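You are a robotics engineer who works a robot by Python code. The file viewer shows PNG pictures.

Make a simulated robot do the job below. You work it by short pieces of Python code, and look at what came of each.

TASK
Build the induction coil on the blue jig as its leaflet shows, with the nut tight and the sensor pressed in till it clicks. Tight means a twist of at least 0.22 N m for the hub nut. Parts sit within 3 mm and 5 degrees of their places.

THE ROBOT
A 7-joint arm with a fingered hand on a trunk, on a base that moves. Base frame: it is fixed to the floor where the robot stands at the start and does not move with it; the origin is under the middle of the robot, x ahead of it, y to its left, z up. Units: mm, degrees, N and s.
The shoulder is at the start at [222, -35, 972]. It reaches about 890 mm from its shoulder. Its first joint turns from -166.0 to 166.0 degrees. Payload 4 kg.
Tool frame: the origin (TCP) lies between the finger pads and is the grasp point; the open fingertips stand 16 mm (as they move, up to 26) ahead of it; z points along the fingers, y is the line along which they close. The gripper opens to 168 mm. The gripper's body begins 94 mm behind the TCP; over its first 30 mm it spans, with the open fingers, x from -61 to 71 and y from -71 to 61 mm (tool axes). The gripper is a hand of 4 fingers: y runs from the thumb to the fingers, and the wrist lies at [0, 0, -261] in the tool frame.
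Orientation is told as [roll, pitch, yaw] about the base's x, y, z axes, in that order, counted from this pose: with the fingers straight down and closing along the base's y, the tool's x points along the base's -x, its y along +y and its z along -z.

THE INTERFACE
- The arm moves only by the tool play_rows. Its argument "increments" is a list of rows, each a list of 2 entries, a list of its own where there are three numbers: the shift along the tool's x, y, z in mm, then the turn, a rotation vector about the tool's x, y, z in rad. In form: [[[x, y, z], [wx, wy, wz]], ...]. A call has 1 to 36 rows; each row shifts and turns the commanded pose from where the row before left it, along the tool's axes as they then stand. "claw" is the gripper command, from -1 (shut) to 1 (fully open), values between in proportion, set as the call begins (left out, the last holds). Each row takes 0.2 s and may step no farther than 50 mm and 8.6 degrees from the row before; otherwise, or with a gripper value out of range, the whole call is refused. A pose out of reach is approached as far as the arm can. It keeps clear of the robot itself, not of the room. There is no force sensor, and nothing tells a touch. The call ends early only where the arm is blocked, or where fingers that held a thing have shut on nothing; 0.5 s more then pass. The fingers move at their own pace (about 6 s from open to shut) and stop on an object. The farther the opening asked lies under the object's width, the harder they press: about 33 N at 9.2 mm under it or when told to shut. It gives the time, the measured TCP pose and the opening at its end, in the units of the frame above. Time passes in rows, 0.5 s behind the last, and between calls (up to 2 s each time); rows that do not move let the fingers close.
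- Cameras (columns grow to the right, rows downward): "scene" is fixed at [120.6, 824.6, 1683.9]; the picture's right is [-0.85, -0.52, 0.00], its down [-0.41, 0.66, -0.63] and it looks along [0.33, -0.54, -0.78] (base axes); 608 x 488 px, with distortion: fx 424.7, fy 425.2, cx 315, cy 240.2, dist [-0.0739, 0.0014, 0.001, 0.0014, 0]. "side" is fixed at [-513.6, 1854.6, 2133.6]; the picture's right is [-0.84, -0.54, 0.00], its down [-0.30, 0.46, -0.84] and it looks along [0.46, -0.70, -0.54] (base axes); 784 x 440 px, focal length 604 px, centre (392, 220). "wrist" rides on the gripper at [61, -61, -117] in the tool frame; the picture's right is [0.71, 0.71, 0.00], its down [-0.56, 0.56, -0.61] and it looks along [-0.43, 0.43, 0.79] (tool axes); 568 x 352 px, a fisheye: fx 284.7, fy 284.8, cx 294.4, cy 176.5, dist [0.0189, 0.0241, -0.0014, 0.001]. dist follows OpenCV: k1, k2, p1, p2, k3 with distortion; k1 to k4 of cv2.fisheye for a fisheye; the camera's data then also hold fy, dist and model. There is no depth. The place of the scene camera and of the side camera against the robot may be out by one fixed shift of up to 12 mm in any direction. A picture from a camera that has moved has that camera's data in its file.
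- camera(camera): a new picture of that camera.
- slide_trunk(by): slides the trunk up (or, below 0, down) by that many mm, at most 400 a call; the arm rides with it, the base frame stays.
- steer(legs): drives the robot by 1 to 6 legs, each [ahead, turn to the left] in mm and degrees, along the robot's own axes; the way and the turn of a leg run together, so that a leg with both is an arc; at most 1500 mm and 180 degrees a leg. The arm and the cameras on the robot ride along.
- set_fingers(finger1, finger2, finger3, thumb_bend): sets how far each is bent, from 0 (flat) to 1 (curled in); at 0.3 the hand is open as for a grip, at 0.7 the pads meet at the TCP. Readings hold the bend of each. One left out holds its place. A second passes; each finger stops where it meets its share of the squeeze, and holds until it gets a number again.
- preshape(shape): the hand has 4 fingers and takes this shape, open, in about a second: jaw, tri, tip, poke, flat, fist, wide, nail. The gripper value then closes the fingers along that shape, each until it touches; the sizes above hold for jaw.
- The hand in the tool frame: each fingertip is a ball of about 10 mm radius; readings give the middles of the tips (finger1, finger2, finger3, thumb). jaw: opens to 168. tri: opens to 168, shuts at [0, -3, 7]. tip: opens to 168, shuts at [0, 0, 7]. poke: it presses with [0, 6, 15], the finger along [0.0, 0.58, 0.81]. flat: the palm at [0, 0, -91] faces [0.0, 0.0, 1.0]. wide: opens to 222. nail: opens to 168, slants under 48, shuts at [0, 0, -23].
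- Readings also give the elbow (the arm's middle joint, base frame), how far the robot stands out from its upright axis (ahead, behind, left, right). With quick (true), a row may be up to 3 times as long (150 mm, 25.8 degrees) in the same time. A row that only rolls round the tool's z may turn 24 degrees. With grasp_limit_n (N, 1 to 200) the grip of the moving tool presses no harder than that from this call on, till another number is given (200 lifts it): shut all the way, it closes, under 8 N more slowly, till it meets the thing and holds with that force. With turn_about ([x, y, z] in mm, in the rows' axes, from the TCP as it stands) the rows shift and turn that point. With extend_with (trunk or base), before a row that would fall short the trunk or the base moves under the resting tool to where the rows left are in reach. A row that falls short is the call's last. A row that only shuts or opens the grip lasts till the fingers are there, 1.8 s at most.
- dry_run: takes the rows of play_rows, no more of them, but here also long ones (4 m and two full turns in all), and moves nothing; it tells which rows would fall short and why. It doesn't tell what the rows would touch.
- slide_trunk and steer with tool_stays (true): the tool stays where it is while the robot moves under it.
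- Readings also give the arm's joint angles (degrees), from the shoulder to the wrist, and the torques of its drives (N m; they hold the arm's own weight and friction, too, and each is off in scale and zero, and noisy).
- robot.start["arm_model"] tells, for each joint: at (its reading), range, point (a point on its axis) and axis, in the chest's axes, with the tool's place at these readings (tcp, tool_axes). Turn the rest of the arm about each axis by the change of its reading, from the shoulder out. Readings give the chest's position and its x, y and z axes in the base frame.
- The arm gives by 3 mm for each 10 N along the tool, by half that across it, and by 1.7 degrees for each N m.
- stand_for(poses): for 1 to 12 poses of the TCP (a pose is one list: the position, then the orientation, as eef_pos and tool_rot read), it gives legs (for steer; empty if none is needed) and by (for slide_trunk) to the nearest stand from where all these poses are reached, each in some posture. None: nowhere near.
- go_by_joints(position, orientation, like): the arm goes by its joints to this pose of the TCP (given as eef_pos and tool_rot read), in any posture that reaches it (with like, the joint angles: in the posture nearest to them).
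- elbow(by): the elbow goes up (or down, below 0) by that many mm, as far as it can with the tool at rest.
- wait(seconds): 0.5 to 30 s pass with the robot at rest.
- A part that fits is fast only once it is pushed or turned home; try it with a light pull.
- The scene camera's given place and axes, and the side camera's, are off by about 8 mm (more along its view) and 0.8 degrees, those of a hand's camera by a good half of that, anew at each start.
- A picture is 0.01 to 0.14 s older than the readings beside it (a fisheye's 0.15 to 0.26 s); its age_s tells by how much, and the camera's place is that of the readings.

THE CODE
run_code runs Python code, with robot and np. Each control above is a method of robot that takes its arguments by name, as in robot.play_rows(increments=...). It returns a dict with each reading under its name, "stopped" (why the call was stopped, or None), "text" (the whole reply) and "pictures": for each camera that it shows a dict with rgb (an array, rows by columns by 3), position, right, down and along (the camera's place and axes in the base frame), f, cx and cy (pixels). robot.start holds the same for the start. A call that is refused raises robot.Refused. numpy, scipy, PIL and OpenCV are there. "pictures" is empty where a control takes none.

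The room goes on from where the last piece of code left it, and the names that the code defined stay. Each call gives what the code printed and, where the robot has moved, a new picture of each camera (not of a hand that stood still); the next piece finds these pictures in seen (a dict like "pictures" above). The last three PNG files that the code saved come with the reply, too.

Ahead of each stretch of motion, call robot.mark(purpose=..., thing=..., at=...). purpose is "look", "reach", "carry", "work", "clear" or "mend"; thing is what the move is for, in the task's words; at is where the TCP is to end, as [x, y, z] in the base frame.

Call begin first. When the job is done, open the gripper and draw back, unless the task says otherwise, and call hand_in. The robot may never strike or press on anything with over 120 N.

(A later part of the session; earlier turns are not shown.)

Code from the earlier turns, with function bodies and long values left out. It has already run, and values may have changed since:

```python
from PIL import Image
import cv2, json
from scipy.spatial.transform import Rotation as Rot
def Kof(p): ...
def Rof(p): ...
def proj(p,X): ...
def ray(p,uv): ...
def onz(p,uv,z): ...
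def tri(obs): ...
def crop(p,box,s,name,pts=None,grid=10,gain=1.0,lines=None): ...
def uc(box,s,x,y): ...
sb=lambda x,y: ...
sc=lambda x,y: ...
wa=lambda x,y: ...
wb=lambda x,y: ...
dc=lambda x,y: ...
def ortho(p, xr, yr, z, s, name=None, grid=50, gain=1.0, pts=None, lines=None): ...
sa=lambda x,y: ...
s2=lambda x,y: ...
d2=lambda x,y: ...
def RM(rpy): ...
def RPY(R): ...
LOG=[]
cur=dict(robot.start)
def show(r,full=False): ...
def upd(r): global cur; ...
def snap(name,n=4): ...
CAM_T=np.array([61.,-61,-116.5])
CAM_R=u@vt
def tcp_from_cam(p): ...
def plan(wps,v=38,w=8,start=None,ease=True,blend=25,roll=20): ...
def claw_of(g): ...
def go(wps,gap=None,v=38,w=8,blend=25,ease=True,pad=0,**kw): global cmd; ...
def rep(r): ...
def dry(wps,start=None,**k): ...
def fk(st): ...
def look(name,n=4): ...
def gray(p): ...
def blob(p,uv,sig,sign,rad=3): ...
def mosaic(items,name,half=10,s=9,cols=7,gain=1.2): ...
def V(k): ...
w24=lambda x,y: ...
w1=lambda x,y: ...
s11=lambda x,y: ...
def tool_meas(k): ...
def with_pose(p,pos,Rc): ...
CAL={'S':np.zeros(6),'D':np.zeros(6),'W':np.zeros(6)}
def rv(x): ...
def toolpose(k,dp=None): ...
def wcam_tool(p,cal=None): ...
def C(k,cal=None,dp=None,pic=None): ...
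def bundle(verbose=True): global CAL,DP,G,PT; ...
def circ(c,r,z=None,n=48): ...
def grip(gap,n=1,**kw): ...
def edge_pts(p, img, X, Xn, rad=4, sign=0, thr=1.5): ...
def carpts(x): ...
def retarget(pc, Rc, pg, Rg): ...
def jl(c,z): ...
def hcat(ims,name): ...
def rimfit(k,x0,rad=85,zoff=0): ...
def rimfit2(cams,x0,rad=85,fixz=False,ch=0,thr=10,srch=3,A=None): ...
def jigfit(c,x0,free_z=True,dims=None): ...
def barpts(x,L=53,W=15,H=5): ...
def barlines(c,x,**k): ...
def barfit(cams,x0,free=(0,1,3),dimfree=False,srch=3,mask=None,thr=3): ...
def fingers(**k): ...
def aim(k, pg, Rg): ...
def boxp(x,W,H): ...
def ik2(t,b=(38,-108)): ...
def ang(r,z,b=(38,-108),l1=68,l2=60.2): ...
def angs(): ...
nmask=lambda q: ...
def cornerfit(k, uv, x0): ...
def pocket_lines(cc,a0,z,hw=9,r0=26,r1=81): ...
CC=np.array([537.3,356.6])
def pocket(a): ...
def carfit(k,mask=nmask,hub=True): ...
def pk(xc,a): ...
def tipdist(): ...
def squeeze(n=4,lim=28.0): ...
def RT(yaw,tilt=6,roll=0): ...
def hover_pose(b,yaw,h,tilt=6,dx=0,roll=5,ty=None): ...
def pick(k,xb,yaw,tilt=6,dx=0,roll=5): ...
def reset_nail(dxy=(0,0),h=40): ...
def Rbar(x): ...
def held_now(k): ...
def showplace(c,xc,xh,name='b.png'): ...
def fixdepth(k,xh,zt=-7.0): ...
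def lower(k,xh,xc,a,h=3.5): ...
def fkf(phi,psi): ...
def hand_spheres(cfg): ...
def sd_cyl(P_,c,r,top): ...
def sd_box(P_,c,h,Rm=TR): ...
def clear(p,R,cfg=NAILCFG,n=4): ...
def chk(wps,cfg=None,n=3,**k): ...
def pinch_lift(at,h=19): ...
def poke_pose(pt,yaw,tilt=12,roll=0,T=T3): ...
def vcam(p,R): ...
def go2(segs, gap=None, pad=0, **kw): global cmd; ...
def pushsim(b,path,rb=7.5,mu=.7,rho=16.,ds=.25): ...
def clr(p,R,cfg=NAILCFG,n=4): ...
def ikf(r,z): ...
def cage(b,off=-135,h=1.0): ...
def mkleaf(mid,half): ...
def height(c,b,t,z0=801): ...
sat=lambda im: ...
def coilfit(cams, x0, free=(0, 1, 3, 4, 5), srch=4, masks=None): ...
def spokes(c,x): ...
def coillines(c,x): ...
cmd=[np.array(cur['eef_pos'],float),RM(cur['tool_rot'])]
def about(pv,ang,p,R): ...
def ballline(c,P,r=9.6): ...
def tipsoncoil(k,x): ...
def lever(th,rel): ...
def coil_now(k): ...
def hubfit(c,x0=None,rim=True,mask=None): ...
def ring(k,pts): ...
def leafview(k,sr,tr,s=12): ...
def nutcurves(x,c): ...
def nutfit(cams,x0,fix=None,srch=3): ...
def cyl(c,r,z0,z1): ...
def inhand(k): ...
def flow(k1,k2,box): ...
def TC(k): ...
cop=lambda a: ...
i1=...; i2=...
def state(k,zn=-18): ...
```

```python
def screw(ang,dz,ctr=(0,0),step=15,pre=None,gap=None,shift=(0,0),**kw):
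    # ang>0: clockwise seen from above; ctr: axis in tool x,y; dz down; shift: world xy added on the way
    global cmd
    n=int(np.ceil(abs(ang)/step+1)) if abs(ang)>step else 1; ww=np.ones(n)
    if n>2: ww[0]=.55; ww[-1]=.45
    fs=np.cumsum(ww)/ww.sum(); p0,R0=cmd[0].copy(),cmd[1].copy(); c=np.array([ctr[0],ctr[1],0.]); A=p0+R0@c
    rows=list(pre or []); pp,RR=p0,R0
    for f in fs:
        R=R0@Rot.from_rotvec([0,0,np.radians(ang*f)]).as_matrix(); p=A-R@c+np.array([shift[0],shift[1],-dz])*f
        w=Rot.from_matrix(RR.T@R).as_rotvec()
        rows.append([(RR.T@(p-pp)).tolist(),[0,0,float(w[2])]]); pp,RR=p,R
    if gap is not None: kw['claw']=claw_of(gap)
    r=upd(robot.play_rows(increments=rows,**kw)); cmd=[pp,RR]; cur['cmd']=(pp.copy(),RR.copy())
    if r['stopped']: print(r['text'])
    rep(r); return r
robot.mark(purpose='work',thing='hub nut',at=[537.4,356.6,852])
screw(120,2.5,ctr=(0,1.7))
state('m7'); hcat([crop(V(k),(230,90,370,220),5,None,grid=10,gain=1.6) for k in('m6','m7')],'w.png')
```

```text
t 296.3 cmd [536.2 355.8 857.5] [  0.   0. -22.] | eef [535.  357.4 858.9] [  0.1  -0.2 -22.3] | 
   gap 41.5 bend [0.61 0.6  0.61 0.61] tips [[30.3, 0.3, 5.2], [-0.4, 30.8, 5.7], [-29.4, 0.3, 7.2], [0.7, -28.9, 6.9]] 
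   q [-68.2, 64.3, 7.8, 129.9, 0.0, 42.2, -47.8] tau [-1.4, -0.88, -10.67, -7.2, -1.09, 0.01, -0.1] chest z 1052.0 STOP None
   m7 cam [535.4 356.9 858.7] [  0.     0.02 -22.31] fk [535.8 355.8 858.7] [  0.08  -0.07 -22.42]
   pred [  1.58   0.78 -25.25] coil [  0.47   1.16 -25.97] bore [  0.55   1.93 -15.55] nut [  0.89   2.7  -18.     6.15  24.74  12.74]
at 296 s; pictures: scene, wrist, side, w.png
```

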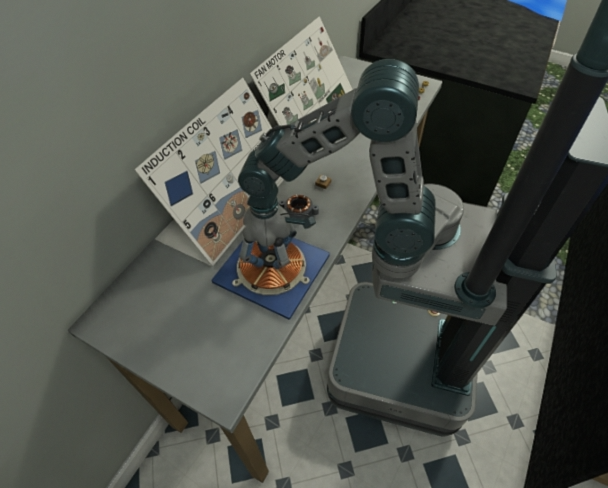

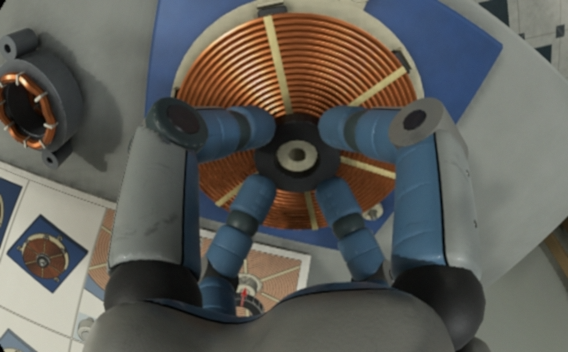

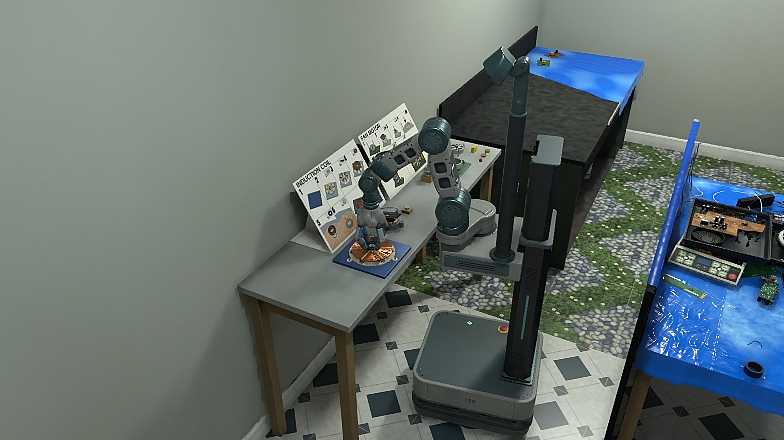

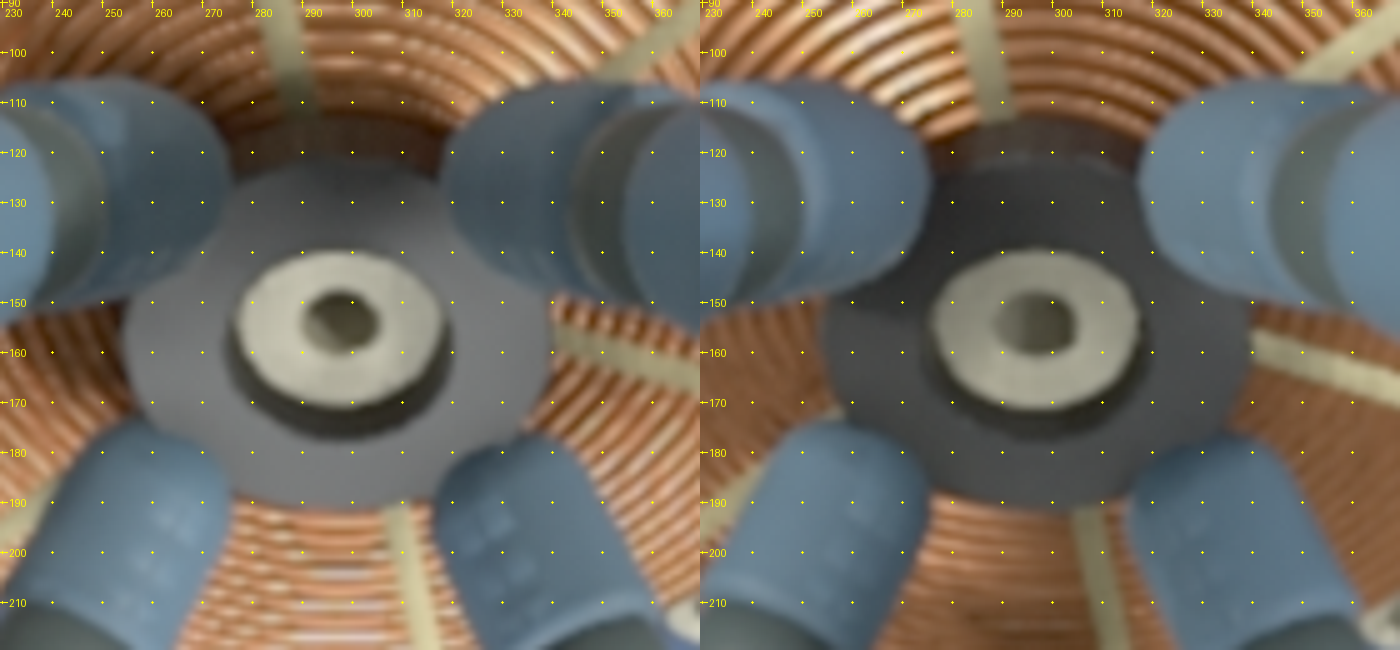

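```python
screw(210,1.8,ctr=(0,1.6),shift=(-.3,.1),step=20)
state('m8'); hcat([crop(V(k),(230,90,370,220),5,None,grid=10,gain=1.6) for k in('m7','m8')],'w.png')
```

```text
t 299.2 cmd [537.7 358.4 855.7] [  0.   0. 128.] | eef [537.2 359.4 857.1] [ -0.1   0.  127.7] | 
   gap 41.5 bend [0.61 0.6  0.61 0.61] tips [[30.3, 0.3, 5.2], [-0.4, 30.8, 5.7], [-29.4, 0.3, 7.2], [0.2, -27.7, 6.7]] 
   q [-80.8, 78.5, 14.6, 121.0, 0.1, 44.4, 160.3] tau [-0.4, -0.7, -10.98, -7.59, -0.56, -0.95, -0.1] chest z 1051.6 STOP None
   m8 cam [536.9 357.7 857.1] [ -0.14   0.07 127.75] fk [536.2 359.1 856.5] [ -0.01   0.07 127.83]
   pred [ -2.17   0.89 -23.3 ] coil [ -0.35   2.23 -24.  ] bore [  0.2    2.44 -13.6 ] nut [ -0.79   1.43 -18.    10.07  23.33  12.44]
at 299 s; pictures: scene, wrist, side, w.png
```

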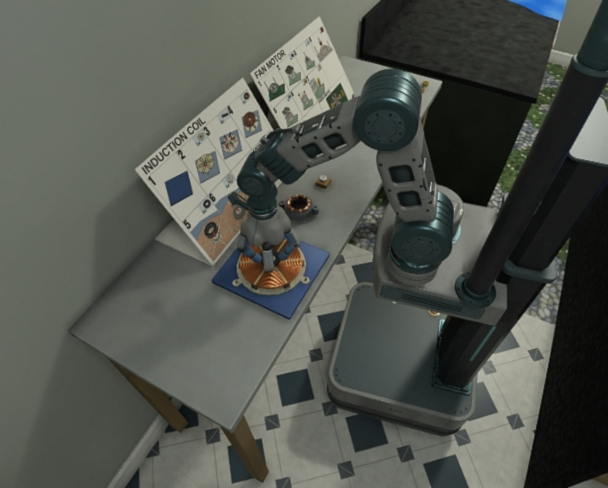

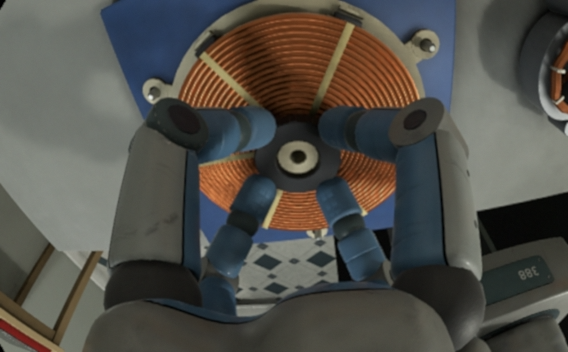

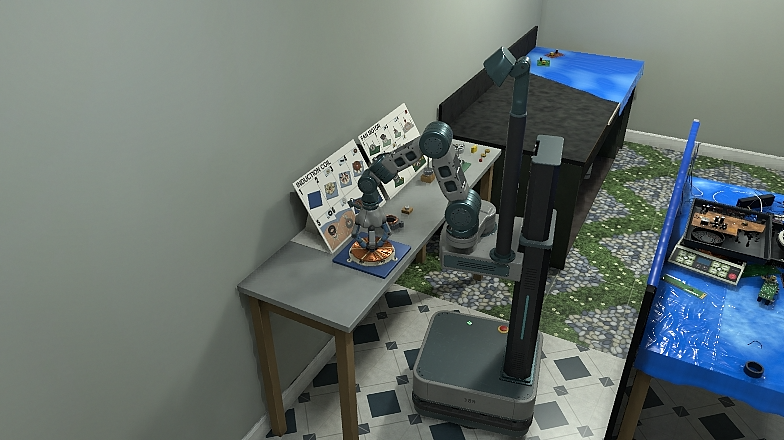

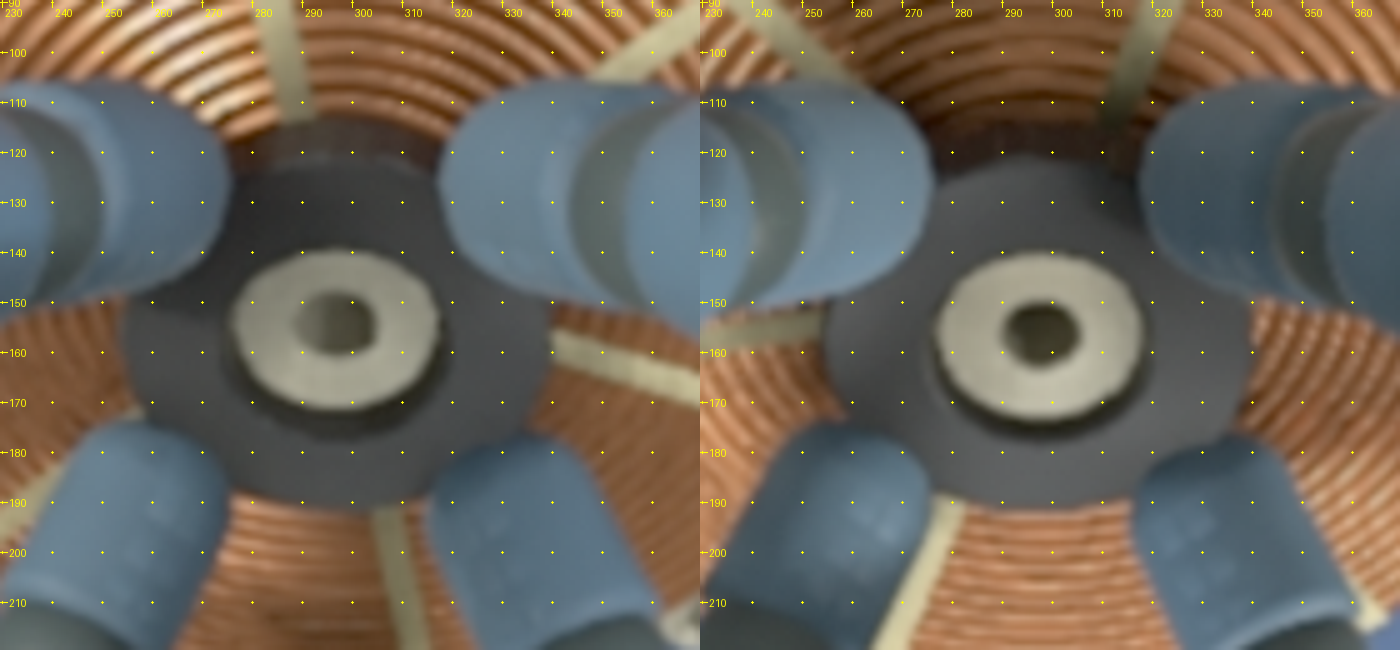

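```python
grip(58,1)
sh=np.array([536.8,356.7])-cmd[0][:2]
screw(-330,0.9,ctr=(0,0),shift=sh,step=23.5)
state('m9',zn=-15.5); hcat([crop(V(k),(230,90,370,220),5,None,grid=10,gain=1.6) for k in('m8','m9')],'w.png')
```

```text
t 300.3 cmd [537.7 358.4 855.7] [  0.   0. 128.] | eef [537.  360.3 854.6] [  0.    0.2 128.1] | 
   gap 57.6 bend [0.56 0.56 0.56 0.56] tips [[37.8, -0.1, 6.5], [0.6, 39.1, 6.8], [-39.0, 0.2, 7.0], [-0.7, -39.0, 7.1]] 
   q [-80.8, 78.5, 14.8, 121.0, 0.1, 44.0, 160.0] tau [0.25, 0.36, -13.28, -7.31, -0.05, -0.17, -0.14] chest z 1052.3 STOP None
t 303.9 cmd [536.8 356.7 854.8] [ 0.  0. 98.] | eef [536.7 357.8 854.5] [ 0.  -0.1 98.3] | 
   gap 57.7 bend [0.56 0.56 0.56 0.56] tips [[37.8, -0.1, 6.5], [0.6, 39.1, 6.8], [-39.0, 0.2, 7.0], [-0.7, -39.0, 7.1]] 
   q [-60.0, 53.5, 5.2, 134.6, -0.1, 40.3, -165.7] tau [0.41, 0.28, -10.13, -7.1, -0.16, -0.13, -0.06] chest z 1051.3 STOP None
   m9 cam [536.7 357.9 853.2] [ 0.08 -0.15 98.14] fk [537.  357.3 853. ] [ 0.12 -0.05 98.15]
   pred [ -1.08  -0.35 -19.91] coil [  0.68  -0.6  -20.72] bore [  0.65   0.18 -10.21] nut [  3.63   2.96 -15.5    0.17  28.83  11.66]
at 304 s; pictures: scene, wrist, side, w.png
```

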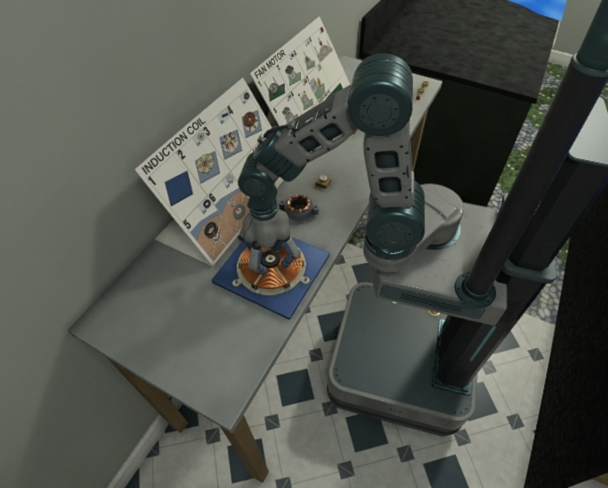

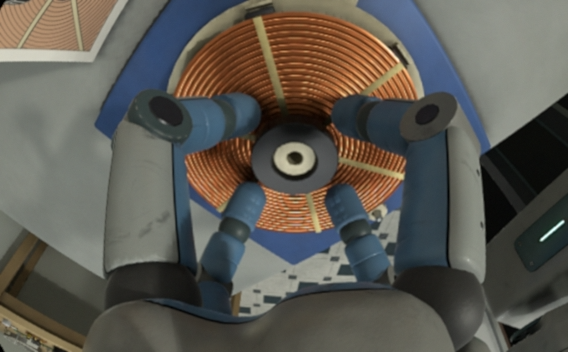

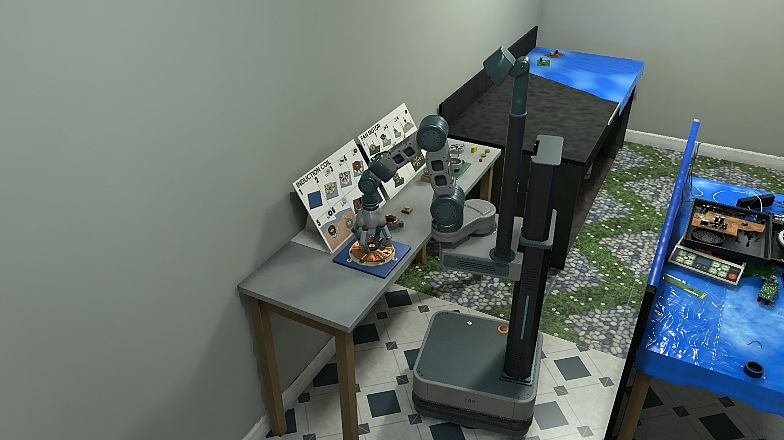

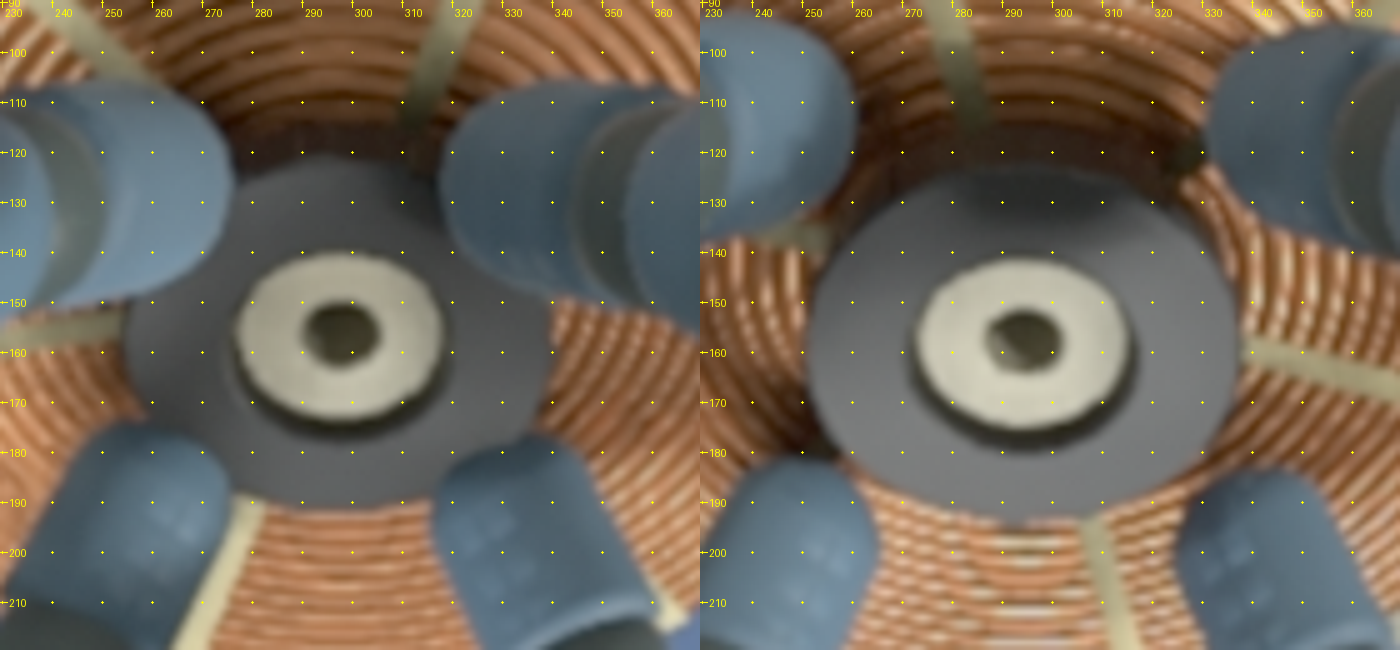

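```python
go([(cmd[0]+[0.2,0,1.0],None)],gap=0)
grip(0,1)
look('m10')
screw(330,2.7,ctr=(0,0),step=20)
state('m11',zn=-15.5); hcat([crop(V(k),(230,90,370,220),5,None,grid=10,gain=1.6) for k in('m10','m11')],'w.png')
for k in('m0','m9','m11'): print(k,spokes(C(k),[536.5,357.2,828,75.5,15,5.5]))
```

```text
t 304.6 cmd [537.  356.7 855.8] [ 0.  0. 98.] | eef [536.7 358.  853.6] [ 0.1 -0.1 98.1] | 
   gap 43.7 bend [0.59 0.59 0.59 0.6 ] tips [[31.3, 0.3, 7.6], [-0.3, 32.5, 7.1], [-32.5, 0.2, 6.8], [0.1, -32.3, 7.3]] 
   q [-60.0, 53.5, 5.0, 134.6, -0.1, 40.4, -165.6] tau [0.32, 0.29, -9.52, -7.31, 0.0, -0.04, -0.05] chest z 1051.3 STOP None
t 305.9 cmd [537.  356.7 855.8] [ 0.  0. 98.] | eef [536.7 357.9 853.1] [ 0.2  0.  98.1] | 
   gap 43.3 bend [0.6 0.6 0.6 0.6] tips [[29.5, 0.3, 5.6], [0.8, 29.8, 6.4], [-30.3, 0.4, 5.9], [-0.5, -28.3, 5.7]] 
   q [-60.0, 53.5, 5.1, 134.6, -0.1, 40.5, -165.7] tau [0.13, -0.35, -11.98, -8.78, -0.02, 0.08, -0.01] chest z 1051.3 STOP None
   m10 cam [536.7 358.  853.7] [ 0.16 -0.14 98.09] fk [536.5 357.2 853.4] [ 0.23 -0.02 98.15]
t 309.9 cmd [537.  356.7 853.1] [  0.   0. 128.] | eef [536.1 357.1 851.5] [ -0.1  -0.2 128. ] | 
   gap 43.6 bend [0.6 0.6 0.6 0.6] tips [[29.5, 0.3, 5.6], [0.8, 29.8, 6.4], [-30.3, 0.4, 5.9], [-0.5, -28.3, 5.7]] 
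   q [-78.4, 76.4, 14.1, 122.9, -0.1, 43.0, 160.0] tau [0.93, 1.64, -13.23, -7.69, 0.6, -0.56, -0.05] chest z 1051.3 STOP None
   m11 cam [537.3 357.8 851.8] [  0.01  -0.14 127.98] fk [537.9 357.  851.3] [ -0.03  -0.05 127.96]
   pred [ -0.51   0.39 -17.97] coil [ -0.07   1.31 -19.37] bore [ 0.19  1.07 -8.27] nut [  3.97   4.62 -15.5    0.05  28.56  12.03]
m0 35.25
m9 37.2
m11 32.2
at 310 s; pictures: scene, wrist, side, w.png
```

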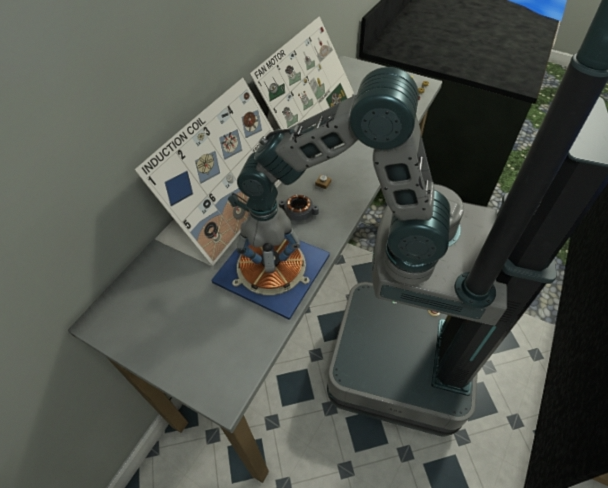

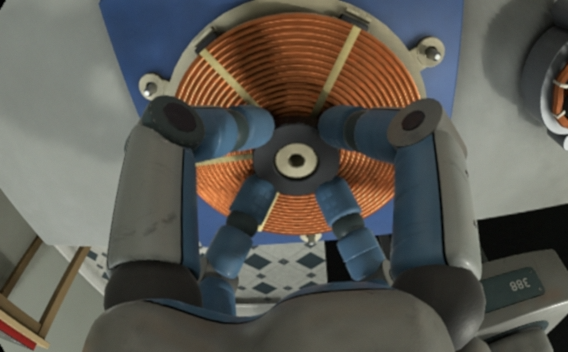

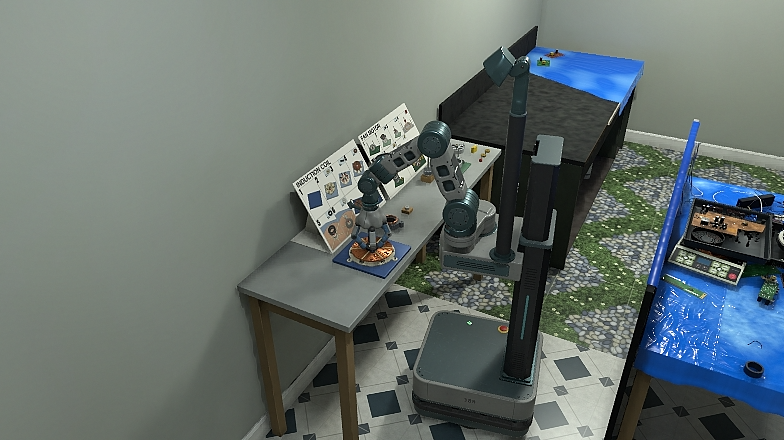

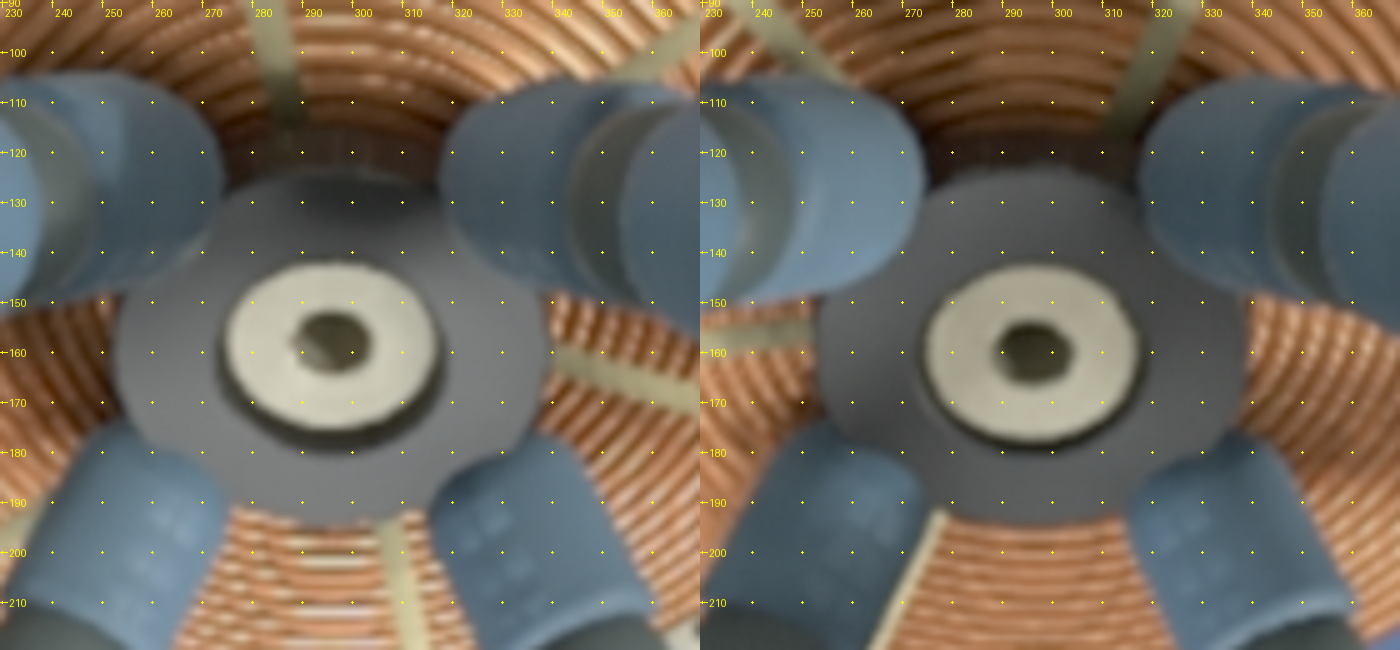

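```python
def polar(k,z,r0,r1,ctr,s=4,sa=4):
    c=C(k); A=np.radians(np.arange(0,360,1/sa)); rr=np.arange(r1,r0,-1/s); R_,A_=np.meshgrid(rr,A,indexing='ij')
    uv=proj(c,np.stack([ctr[0]+R_*np.cos(A_),ctr[1]+R_*np.sin(A_),z+0*R_],-1)).astype(np.float32)
    return cv2.remap(np.asarray(c['rgb']).astype(np.uint8),uv[...,0],uv[...,1],cv2.INTER_CUBIC)
def angles(k):
    c=C(k); f=rimfit2([c],[536.5,357.2,833],75.5,ch=cop,thr=12)[0]; b=rimfit2([c],np.r_[f[:2],f[2]+10.6],4.5,fixz=True,ch=1,thr=3,A=np.arange(0,360,10.))[0]
    zt=f[2]+.9
    print(k,b,'spokes',spokes(c,[b[0],b[1],zt-5.5,75.5,15,5.5]))
    return np.vstack([polar(k,zt-12,76,92,b),polar(k,zt,60,75,b),np.zeros((4,1440,3),np.uint8)])
Image.fromarray(np.vstack([angles(k) for k in('m0','m6','m7','m8','m9','m10','m11')])).save('w.png')
```

```text
m0 [538.16 356.64 842.49] spokes 34.92
m6 [535.7  357.28 843.21] spokes 34.87
m7 [536.58 357.98 843.53] spokes 34.27
m8 [534.72 357.51 843.37] spokes 34.17
m9 [536.65 358.12 843.41] spokes 37.31
m10 [535.64 357.55 843.21] spokes 34.98
m11 [536.03 356.73 842.75] spokes 32.21
at 310 s; pictures: w.png
```

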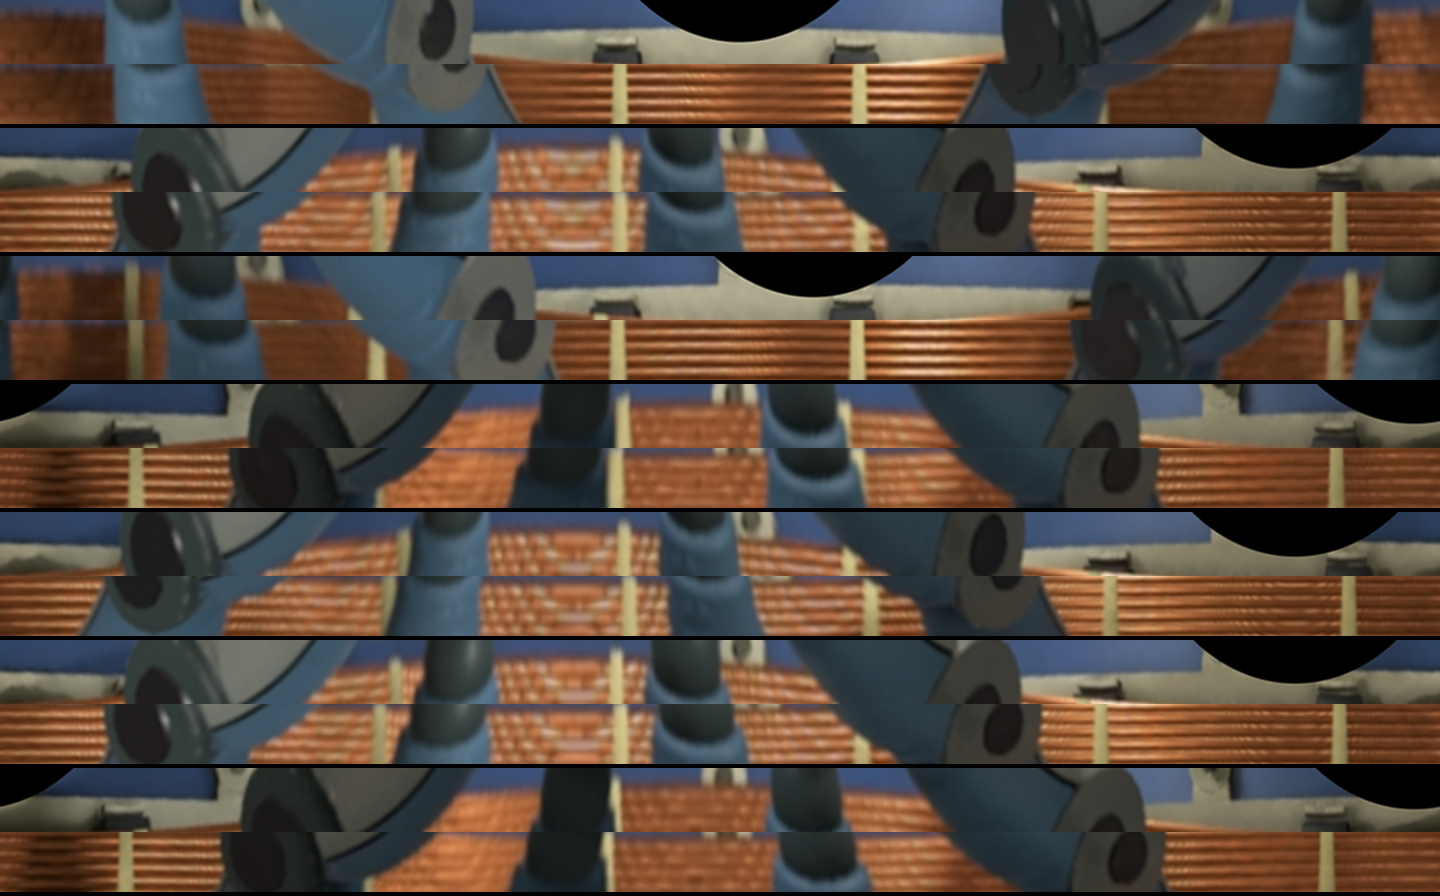

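```python
grip(56,1)
screw(-330,-2.2,ctr=(0,0),step=23.5)
grip(0,1)
state('m12',zn=-17)
z0=toolpose('m12')[0][2]; print(z0)
if z0>853.2:
    screw(330,1.9,ctr=(0,0),step=20)
    state('m13',zn=-17); hcat([crop(V(k),(230,90,370,220),5,None,grid=10,gain=1.6) for k in('m12','m13')],'w.png')
```

```text
t 311.6 cmd [537.  356.7 853.1] [  0.   0. 128.] | eef [536.5 356.9 852.3] [  0.1   0.  128.1] | 
   gap 57.5 bend [0.57 0.57 0.57 0.56] tips [[36.3, -0.3, 6.3], [-0.7, 36.7, 6.5], [-37.9, -0.3, 7.8], [-0.5, -37.9, 6.7]] 
   q [-78.5, 76.4, 14.1, 123.0, 0.0, 42.9, 159.7] tau [0.21, -0.21, -11.01, -6.62, -0.09, -0.33, -0.06] chest z 1051.4 STOP None
t 315.5 cmd [537.  356.7 855.3] [ 0.  0. 98.] | eef [535.5 357.  852.3] [ 0.1  0.  98.4] | 
   gap 57.3 bend [0.57 0.57 0.57 0.56] tips [[36.3, -0.3, 6.3], [-0.7, 36.7, 6.5], [-37.1, 0.4, 7.4], [0.3, -37.2, 5.9]] 
   q [-61.0, 54.8, 5.9, 134.0, 0.0, 40.3, -166.2] tau [0.75, -0.28, -9.72, -7.49, 0.01, -0.24, -0.13] chest z 1051.0 STOP None
t 316.7 cmd [537.  356.7 855.3] [ 0.  0. 98.] | eef [535.4 357.3 851.8] [ 0.2  0.  98.3] | 
   gap 44.5 bend [0.6  0.6  0.61 0.59] tips [[29.2, 0.3, 6.3], [0.0, 30.2, 5.5], [-30.0, -0.9, 6.0], [-0.5, -29.8, 5.4]] 
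   q [-61.1, 54.8, 5.9, 134.0, 0.0, 40.2, -166.1] tau [0.57, -0.01, -10.1, -7.53, 0.06, 0.07, -0.08] chest z 1050.9 STOP None
   m12 cam [537.4 357.3 851.1] [ 0.27  0.08 98.23] fk [537.  357.8 851.5] [ 0.1   0.03 98.29]
   pred [ -1.02  -0.52 -17.96] coil [  0.58  -0.64 -19.57] bore [-0.19  0.27 -8.26] nut [ -0.37   0.06 -17.     9.56  26.11  11.25]
851.4591070386562
at 317 s; pictures: scene, wrist, side
```

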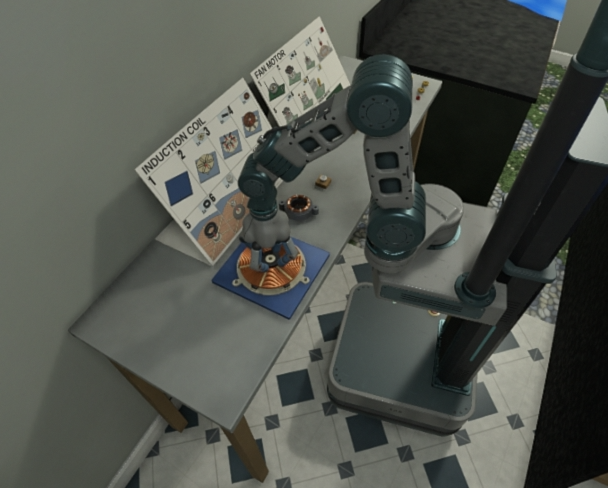

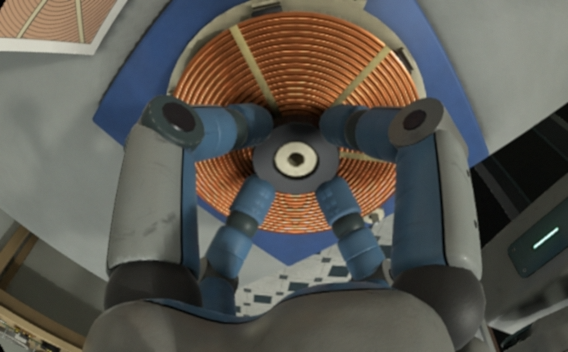

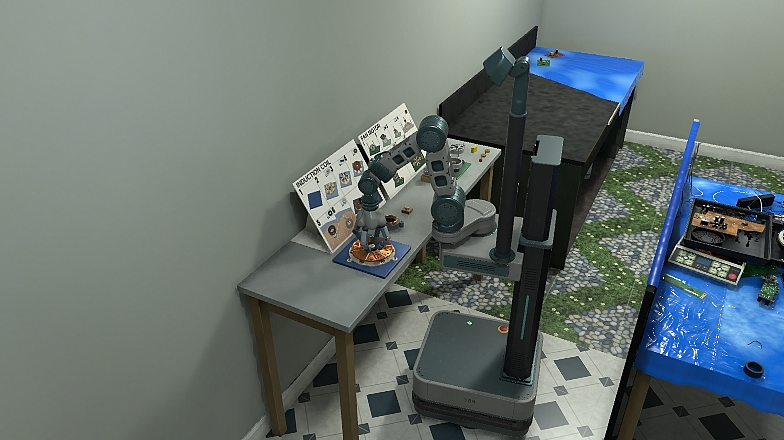

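```python
for dz in(0,.25,.5,.75):
    print(robot.dry_run(increments=[[[0,0,dz],[0,0,0]]])['text'])
look('m12b')
Image.fromarray(np.vstack([angles(k) for k in('m10','m12','m12b')])).save('w.png')
print(cur['text'])
for L in LOG[-14:]: print(L['time_s'],L['eef_pos'],fk(L)[0].round(1),L['chest position'],L['joint torques'])
```

```text
every row is in reach
fingertips at the last pose, as now bent (base frame): [[541.0, 328.0, 847.0], [507.0, 354.0, 847.0], [532.0, 387.0, 847.0], [566.0, 362.0, 847.0]]
every row is in reach
fingertips at the last pose, as now bent (base frame): [[541.0, 328.0, 847.0], [507.0, 354.0, 847.0], [532.0, 387.0, 847.0], [566.0, 362.0, 847.0]]
every row is in reach
fingertips at the last pose, as now bent (base frame): [[541.0, 328.0, 846.0], [507.0, 354.0, 846.0], [532.0, 387.0, 846.0], [566.0, 362.0, 846.0]]
every row is in reach
fingertips at the last pose, as now bent (base frame): [[541.0, 328.0, 846.0], [507.0, 354.0, 846.0], [532.0, 387.0, 846.0], [566.0, 362.0, 846.0]]
   m12b cam [537.4 357.3 851.1] [ 0.27  0.08 98.23] fk [537.  357.8 851.5] [ 0.1   0.03 98.29]
m10 [535.64 357.55 843.21] spokes 34.98
m12 [536.18 357.5  842.75] spokes 46.46
m12b [536.13 357.53 842.66] spokes 46.46
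time_s: 316.7
eef_pos: [535.4, 357.3, 851.8]
tool_rot: [0.2, 0.0, 98.3]
finger_gap: 44.5
shape: jaw
bend: [0.6, 0.6, 0.61, 0.59]
fingertips: [[29.2, 0.3, 6.3], [0.0, 30.2, 5.5], [-30.0, -0.9, 6.0], [-0.5, -29.8, 5.4]]
joint angles: [-61.1, 54.8, 5.9, 134.0, 0.0, 40.2, -166.1]
joint torques: [0.57, -0.01, -10.1, -7.53, 0.06, 0.07, -0.08]
elbow: [341.4, 279.9, 1309.2]
joints allow a turn about the tool's z of: [340.0, -10.0]
trunk travel left (down, up): [-536.0, 54.0]
robot x, y, heading: [186.2, 79.5, 15.9]
stands out: [492.0, 255.0, 267.0, 267.0]
chest position: [188.0, 76.1, 1050.9]
chest axes: [[0.9618, 0.2738, -0.0001], [-0.2738, 0.9618, -0.0002], [0.0001, 0.0002, 1.0]]
287.3 [737.2, 523.3, 825.4] [736.7 522.8 825.8] [187.2, 75.9, 1052.4] [-0.47, 0.71, -22.85, -8.49, -0.03, 0.1, -0.15]
288.3 [737.2, 523.2, 825.4] [736.7 522.8 825.8] [187.2, 75.9, 1052.4] [0.28, 0.25, -23.03, -8.98, -0.09, -0.02, -0.09]
292.7 [537.3, 356.7, 869.2] [537.2 356.1 870.2] [187.1, 75.9, 1052.8] [0.13, 0.3, -9.23, -7.82, -0.03, -0.1, -0.05]
294.0 [538.2, 357.8, 859.1] [537.8 357.1 859.3] [187.1, 75.8, 1052.8] [0.3, 0.19, -10.88, -9.01, -0.26, -0.8, -0.08]
296.3 [535.0, 357.4, 858.9] [535.8 355.8 858.7] [187.2, 75.7, 1052.0] [-1.4, -0.88, -10.67, -7.2, -1.09, 0.01, -0.1]
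299.2 [537.2, 359.4, 857.1] [536.2 359.1 856.5] [186.9, 76.1, 1051.6] [-0.4, -0.7, -10.98, -7.59, -0.56, -0.95, -0.1]
300.3 [537.0, 360.3, 854.6] [537.5 360.8 855.8] [187.2, 77.5, 1052.3] [0.25, 0.36, -13.28, -7.31, -0.05, -0.17, -0.14]
303.9 [536.7, 357.8, 854.5] [537.  357.3 853. ] [188.0, 76.1, 1051.3] [0.41, 0.28, -10.13, -7.1, -0.16, -0.13, -0.06]
304.6 [536.7, 358.0, 853.6] [537.1 357.4 854. ] [187.9, 76.1, 1051.3] [0.32, 0.29, -9.52, -7.31, 0.0, -0.04, -0.05]
305.9 [536.7, 357.9, 853.1] [536.5 357.2 853.4] [188.1, 76.2, 1051.3] [0.13, -0.35, -11.98, -8.78, -0.02, 0.08, -0.01]
309.9 [536.1, 357.1, 851.5] [537.9 357.  851.3] [187.8, 76.2, 1051.3] [0.93, 1.64, -13.23, -7.69, 0.6, -0.56, -0.05]
311.6 [536.5, 356.9, 852.3] [537.3 356.7 851.1] [187.8, 76.0, 1051.4] [0.21, -0.21, -11.01, -6.62, -0.09, -0.33, -0.06]
315.5 [535.5, 357.0, 852.3] [536.9 357.  851.7] [187.8, 76.0, 1051.0] [0.75, -0.28, -9.72, -7.49, 0.01, -0.24, -0.13]
316.7 [535.4, 357.3, 851.8] [537.  357.8 851.5] [188.0, 76.1, 1050.9] [0.57, -0.01, -10.1, -7.53, 0.06, 0.07, -0.08]
at 317 s; pictures: scene, wrist, side, w.png
```

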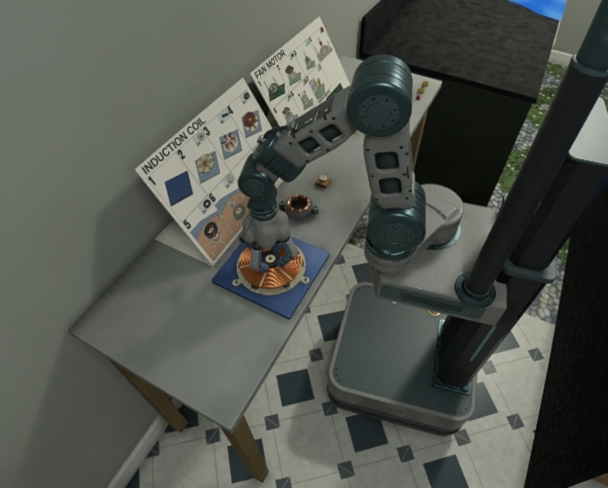

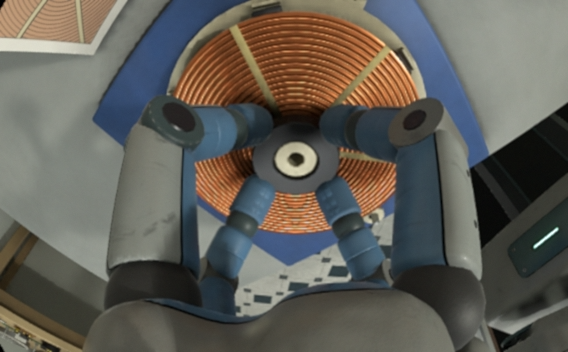

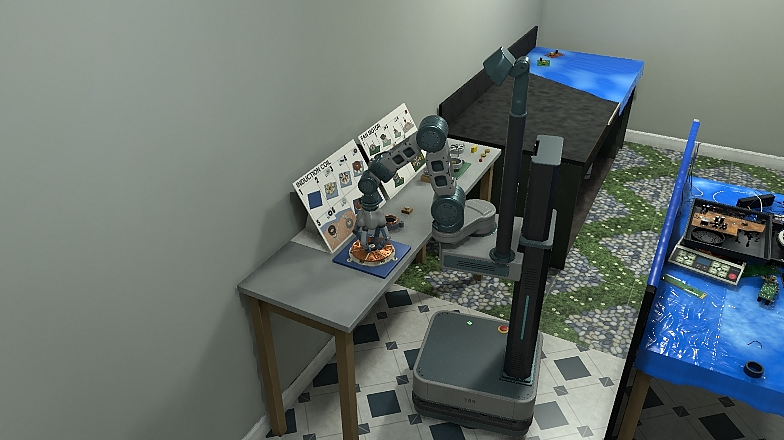

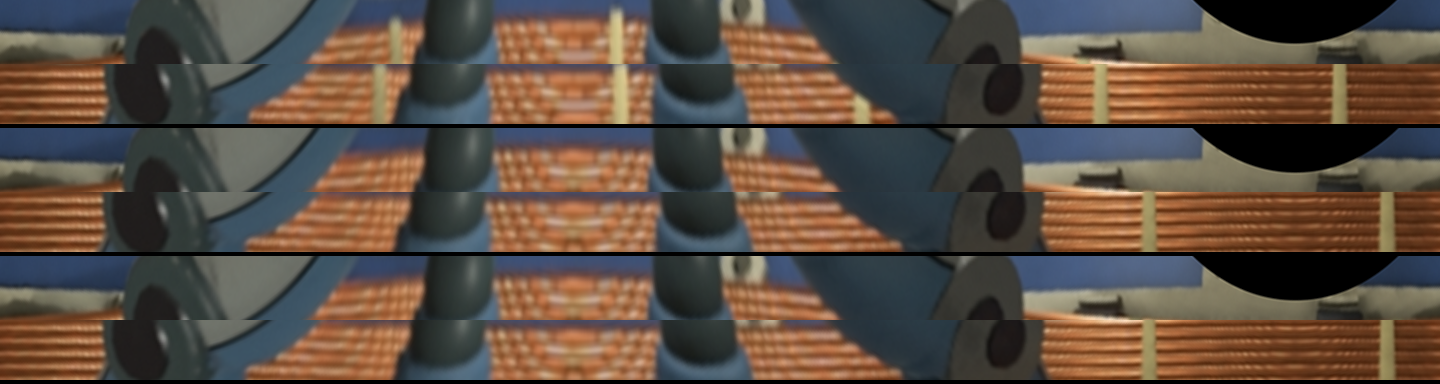

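```python
cmd[0]=np.array([536.5,357.5,852.4])
def coilang(k):
    # turn of the spokes against the pockets, both from the same picture (no lag error)
    c=C(k); f=rimfit2([c],[536.5,357.2,833],75.5,ch=cop,thr=12)[0]; b=rimfit2([c],np.r_[f[:2],f[2]+10.6],4.5,fixz=True,ch=1,thr=3,A=np.arange(0,360,10.))[0]
    zt=f[2]+.9; sp=spokes(c,[b[0],b[1],zt-5.5,75.5,15,5.5])
    P_=polar(k,zt-12,78.5,81,b).astype(float).mean((0,2)); a0=np.degrees(np.arctan2(*(c['position'][:2]-b[:2])[::-1])); out=[]
    for a in 35+60*np.arange(6):
        if abs((a-a0+180)%360-180)<52:
            i=np.arange((a-11)*4,(a+11)*4+1); v=P_[i%1440]; w=v<(np.percentile(v,85)+np.percentile(v,15))/2; out.append(round(float(i[w].mean()/4%60),1))
    print('   spokes',sp,'pockets',out); return sp,out
coilang('m10'); coilang('m11'); coilang('m12')
screw(180,0.8,ctr=(0,0),step=20)
state('m13',zn=-15); coilang('m13'); hcat([crop(V(k),(230,90,370,220),5,None,grid=10,gain=1.6) for k in('m12','m13')],'w.png')
```

```text
spokes 34.98 pockets [35.4, 35.9]
   spokes 32.21 pockets [30.4, 32.8]
   spokes 46.46 pockets [35.4, 35.5]
t 319.1 cmd [536.5 357.5 851.6] [  0.   0. -82.] | eef [536.3 359.1 851. ] [  0.2  -0.1 -82. ] | 
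   gap 44.8 bend [0.6  0.6  0.61 0.59] tips [[29.2, 0.3, 6.3], [0.0, 30.2, 5.5], [-30.0, -0.9, 6.0], [-0.5, -29.8, 5.4]] 
   q [-73.4, 70.3, 11.4, 127.0, 0.1, 41.4, 10.9] tau [-0.09, 0.54, -11.59, -7.85, -0.14, -0.15, 0.08] chest z 1051.7 STOP None
   m13 cam [535.6 357.2 851.8] [  0.22  -0.1  -82.  ] fk [536.2 357.3 850.8] [  0.22  -0.04 -81.98]
   pred [  1.26   1.01 -17.61] coil [ -0.28   1.51 -18.89] bore [ 0.26  0.33 -7.91] nut [  0.69   0.78 -15.     6.28  24.72  11.57]
   spokes 41.58 pockets [30.8, 29.5]
at 319 s; pictures: scene, wrist, side, w.png
```

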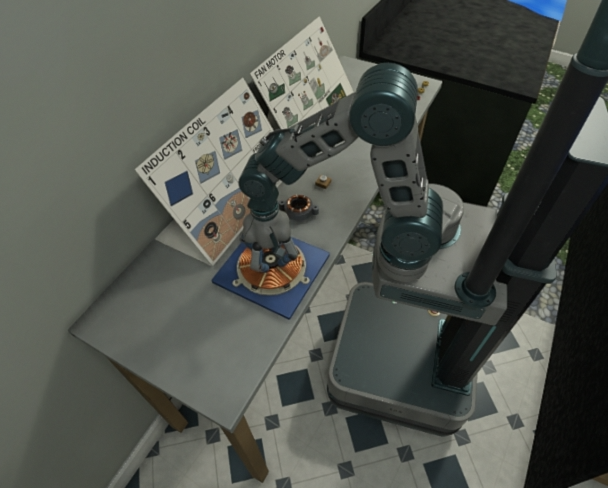

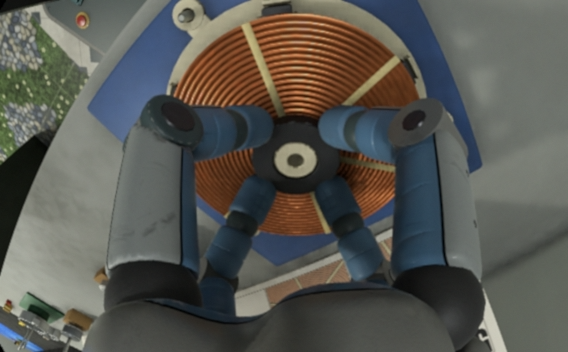

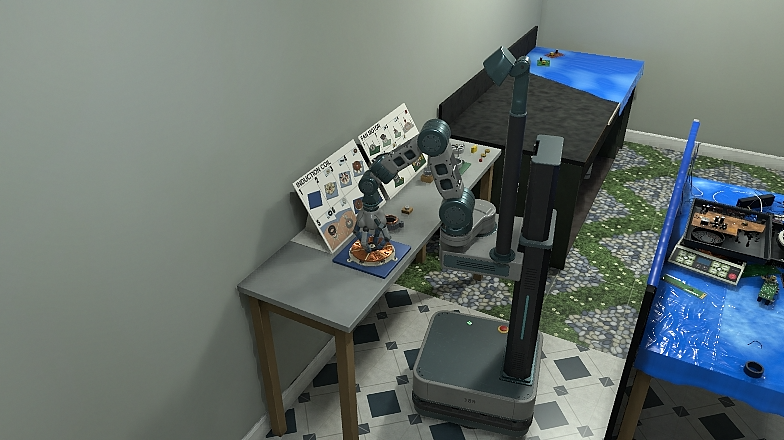

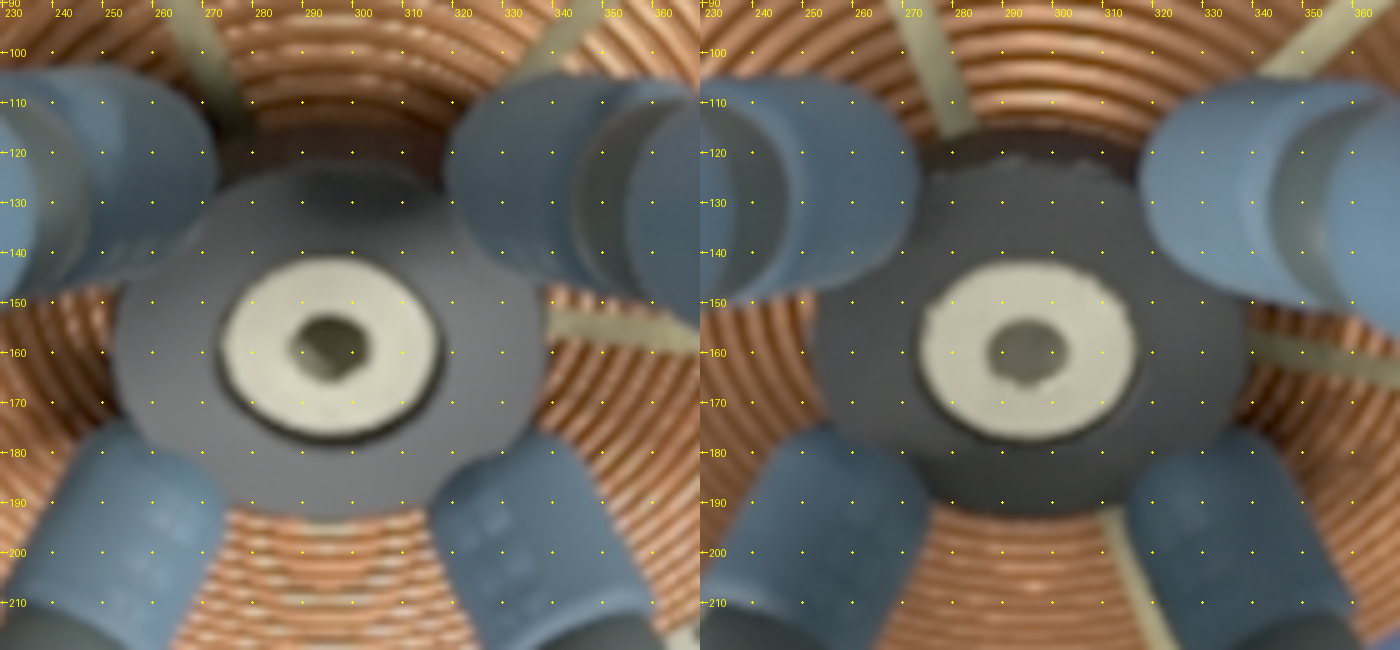

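```python
look('m13b')
ims=[ortho(C('S',pic=k),(400,680),(215,495),815,2.2,grid=50,gain=1.3) for k in('m12b','m13b')]
hcat(ims,'w.png'); coilang('m13b')
print([robot.camera(camera='wrist')['joint torques'][6] for _ in range(8)], V('m13b').get('age_s'),V('m13').get('age_s'),V('m11').get('age_s'),V('m8').get('age_s'))
```

```text
m13b cam [535.6 357.2 851.8] [  0.22  -0.1  -82.  ] fk [536.2 357.3 850.8] [  0.22  -0.04 -81.98]
   spokes 41.58 pockets [30.8, 29.5]
Traceback (most recent call last):
  File "code181", line 4, in <module>
    print([robot.camera(camera='wrist')['joint torques'][6] for _ in range(8)], V('m13b').get('age_s'),V('m13').get('age_s'),V('m11').get('age_s'),V('m8').get('age_s'))
           ~~~~~~~~~~~~~~~~~~~~~~~~~~~~^^^^^^^^^^^^^^^^^
KeyError: 'joint torques'
at 319 s; pictures: w.png
```

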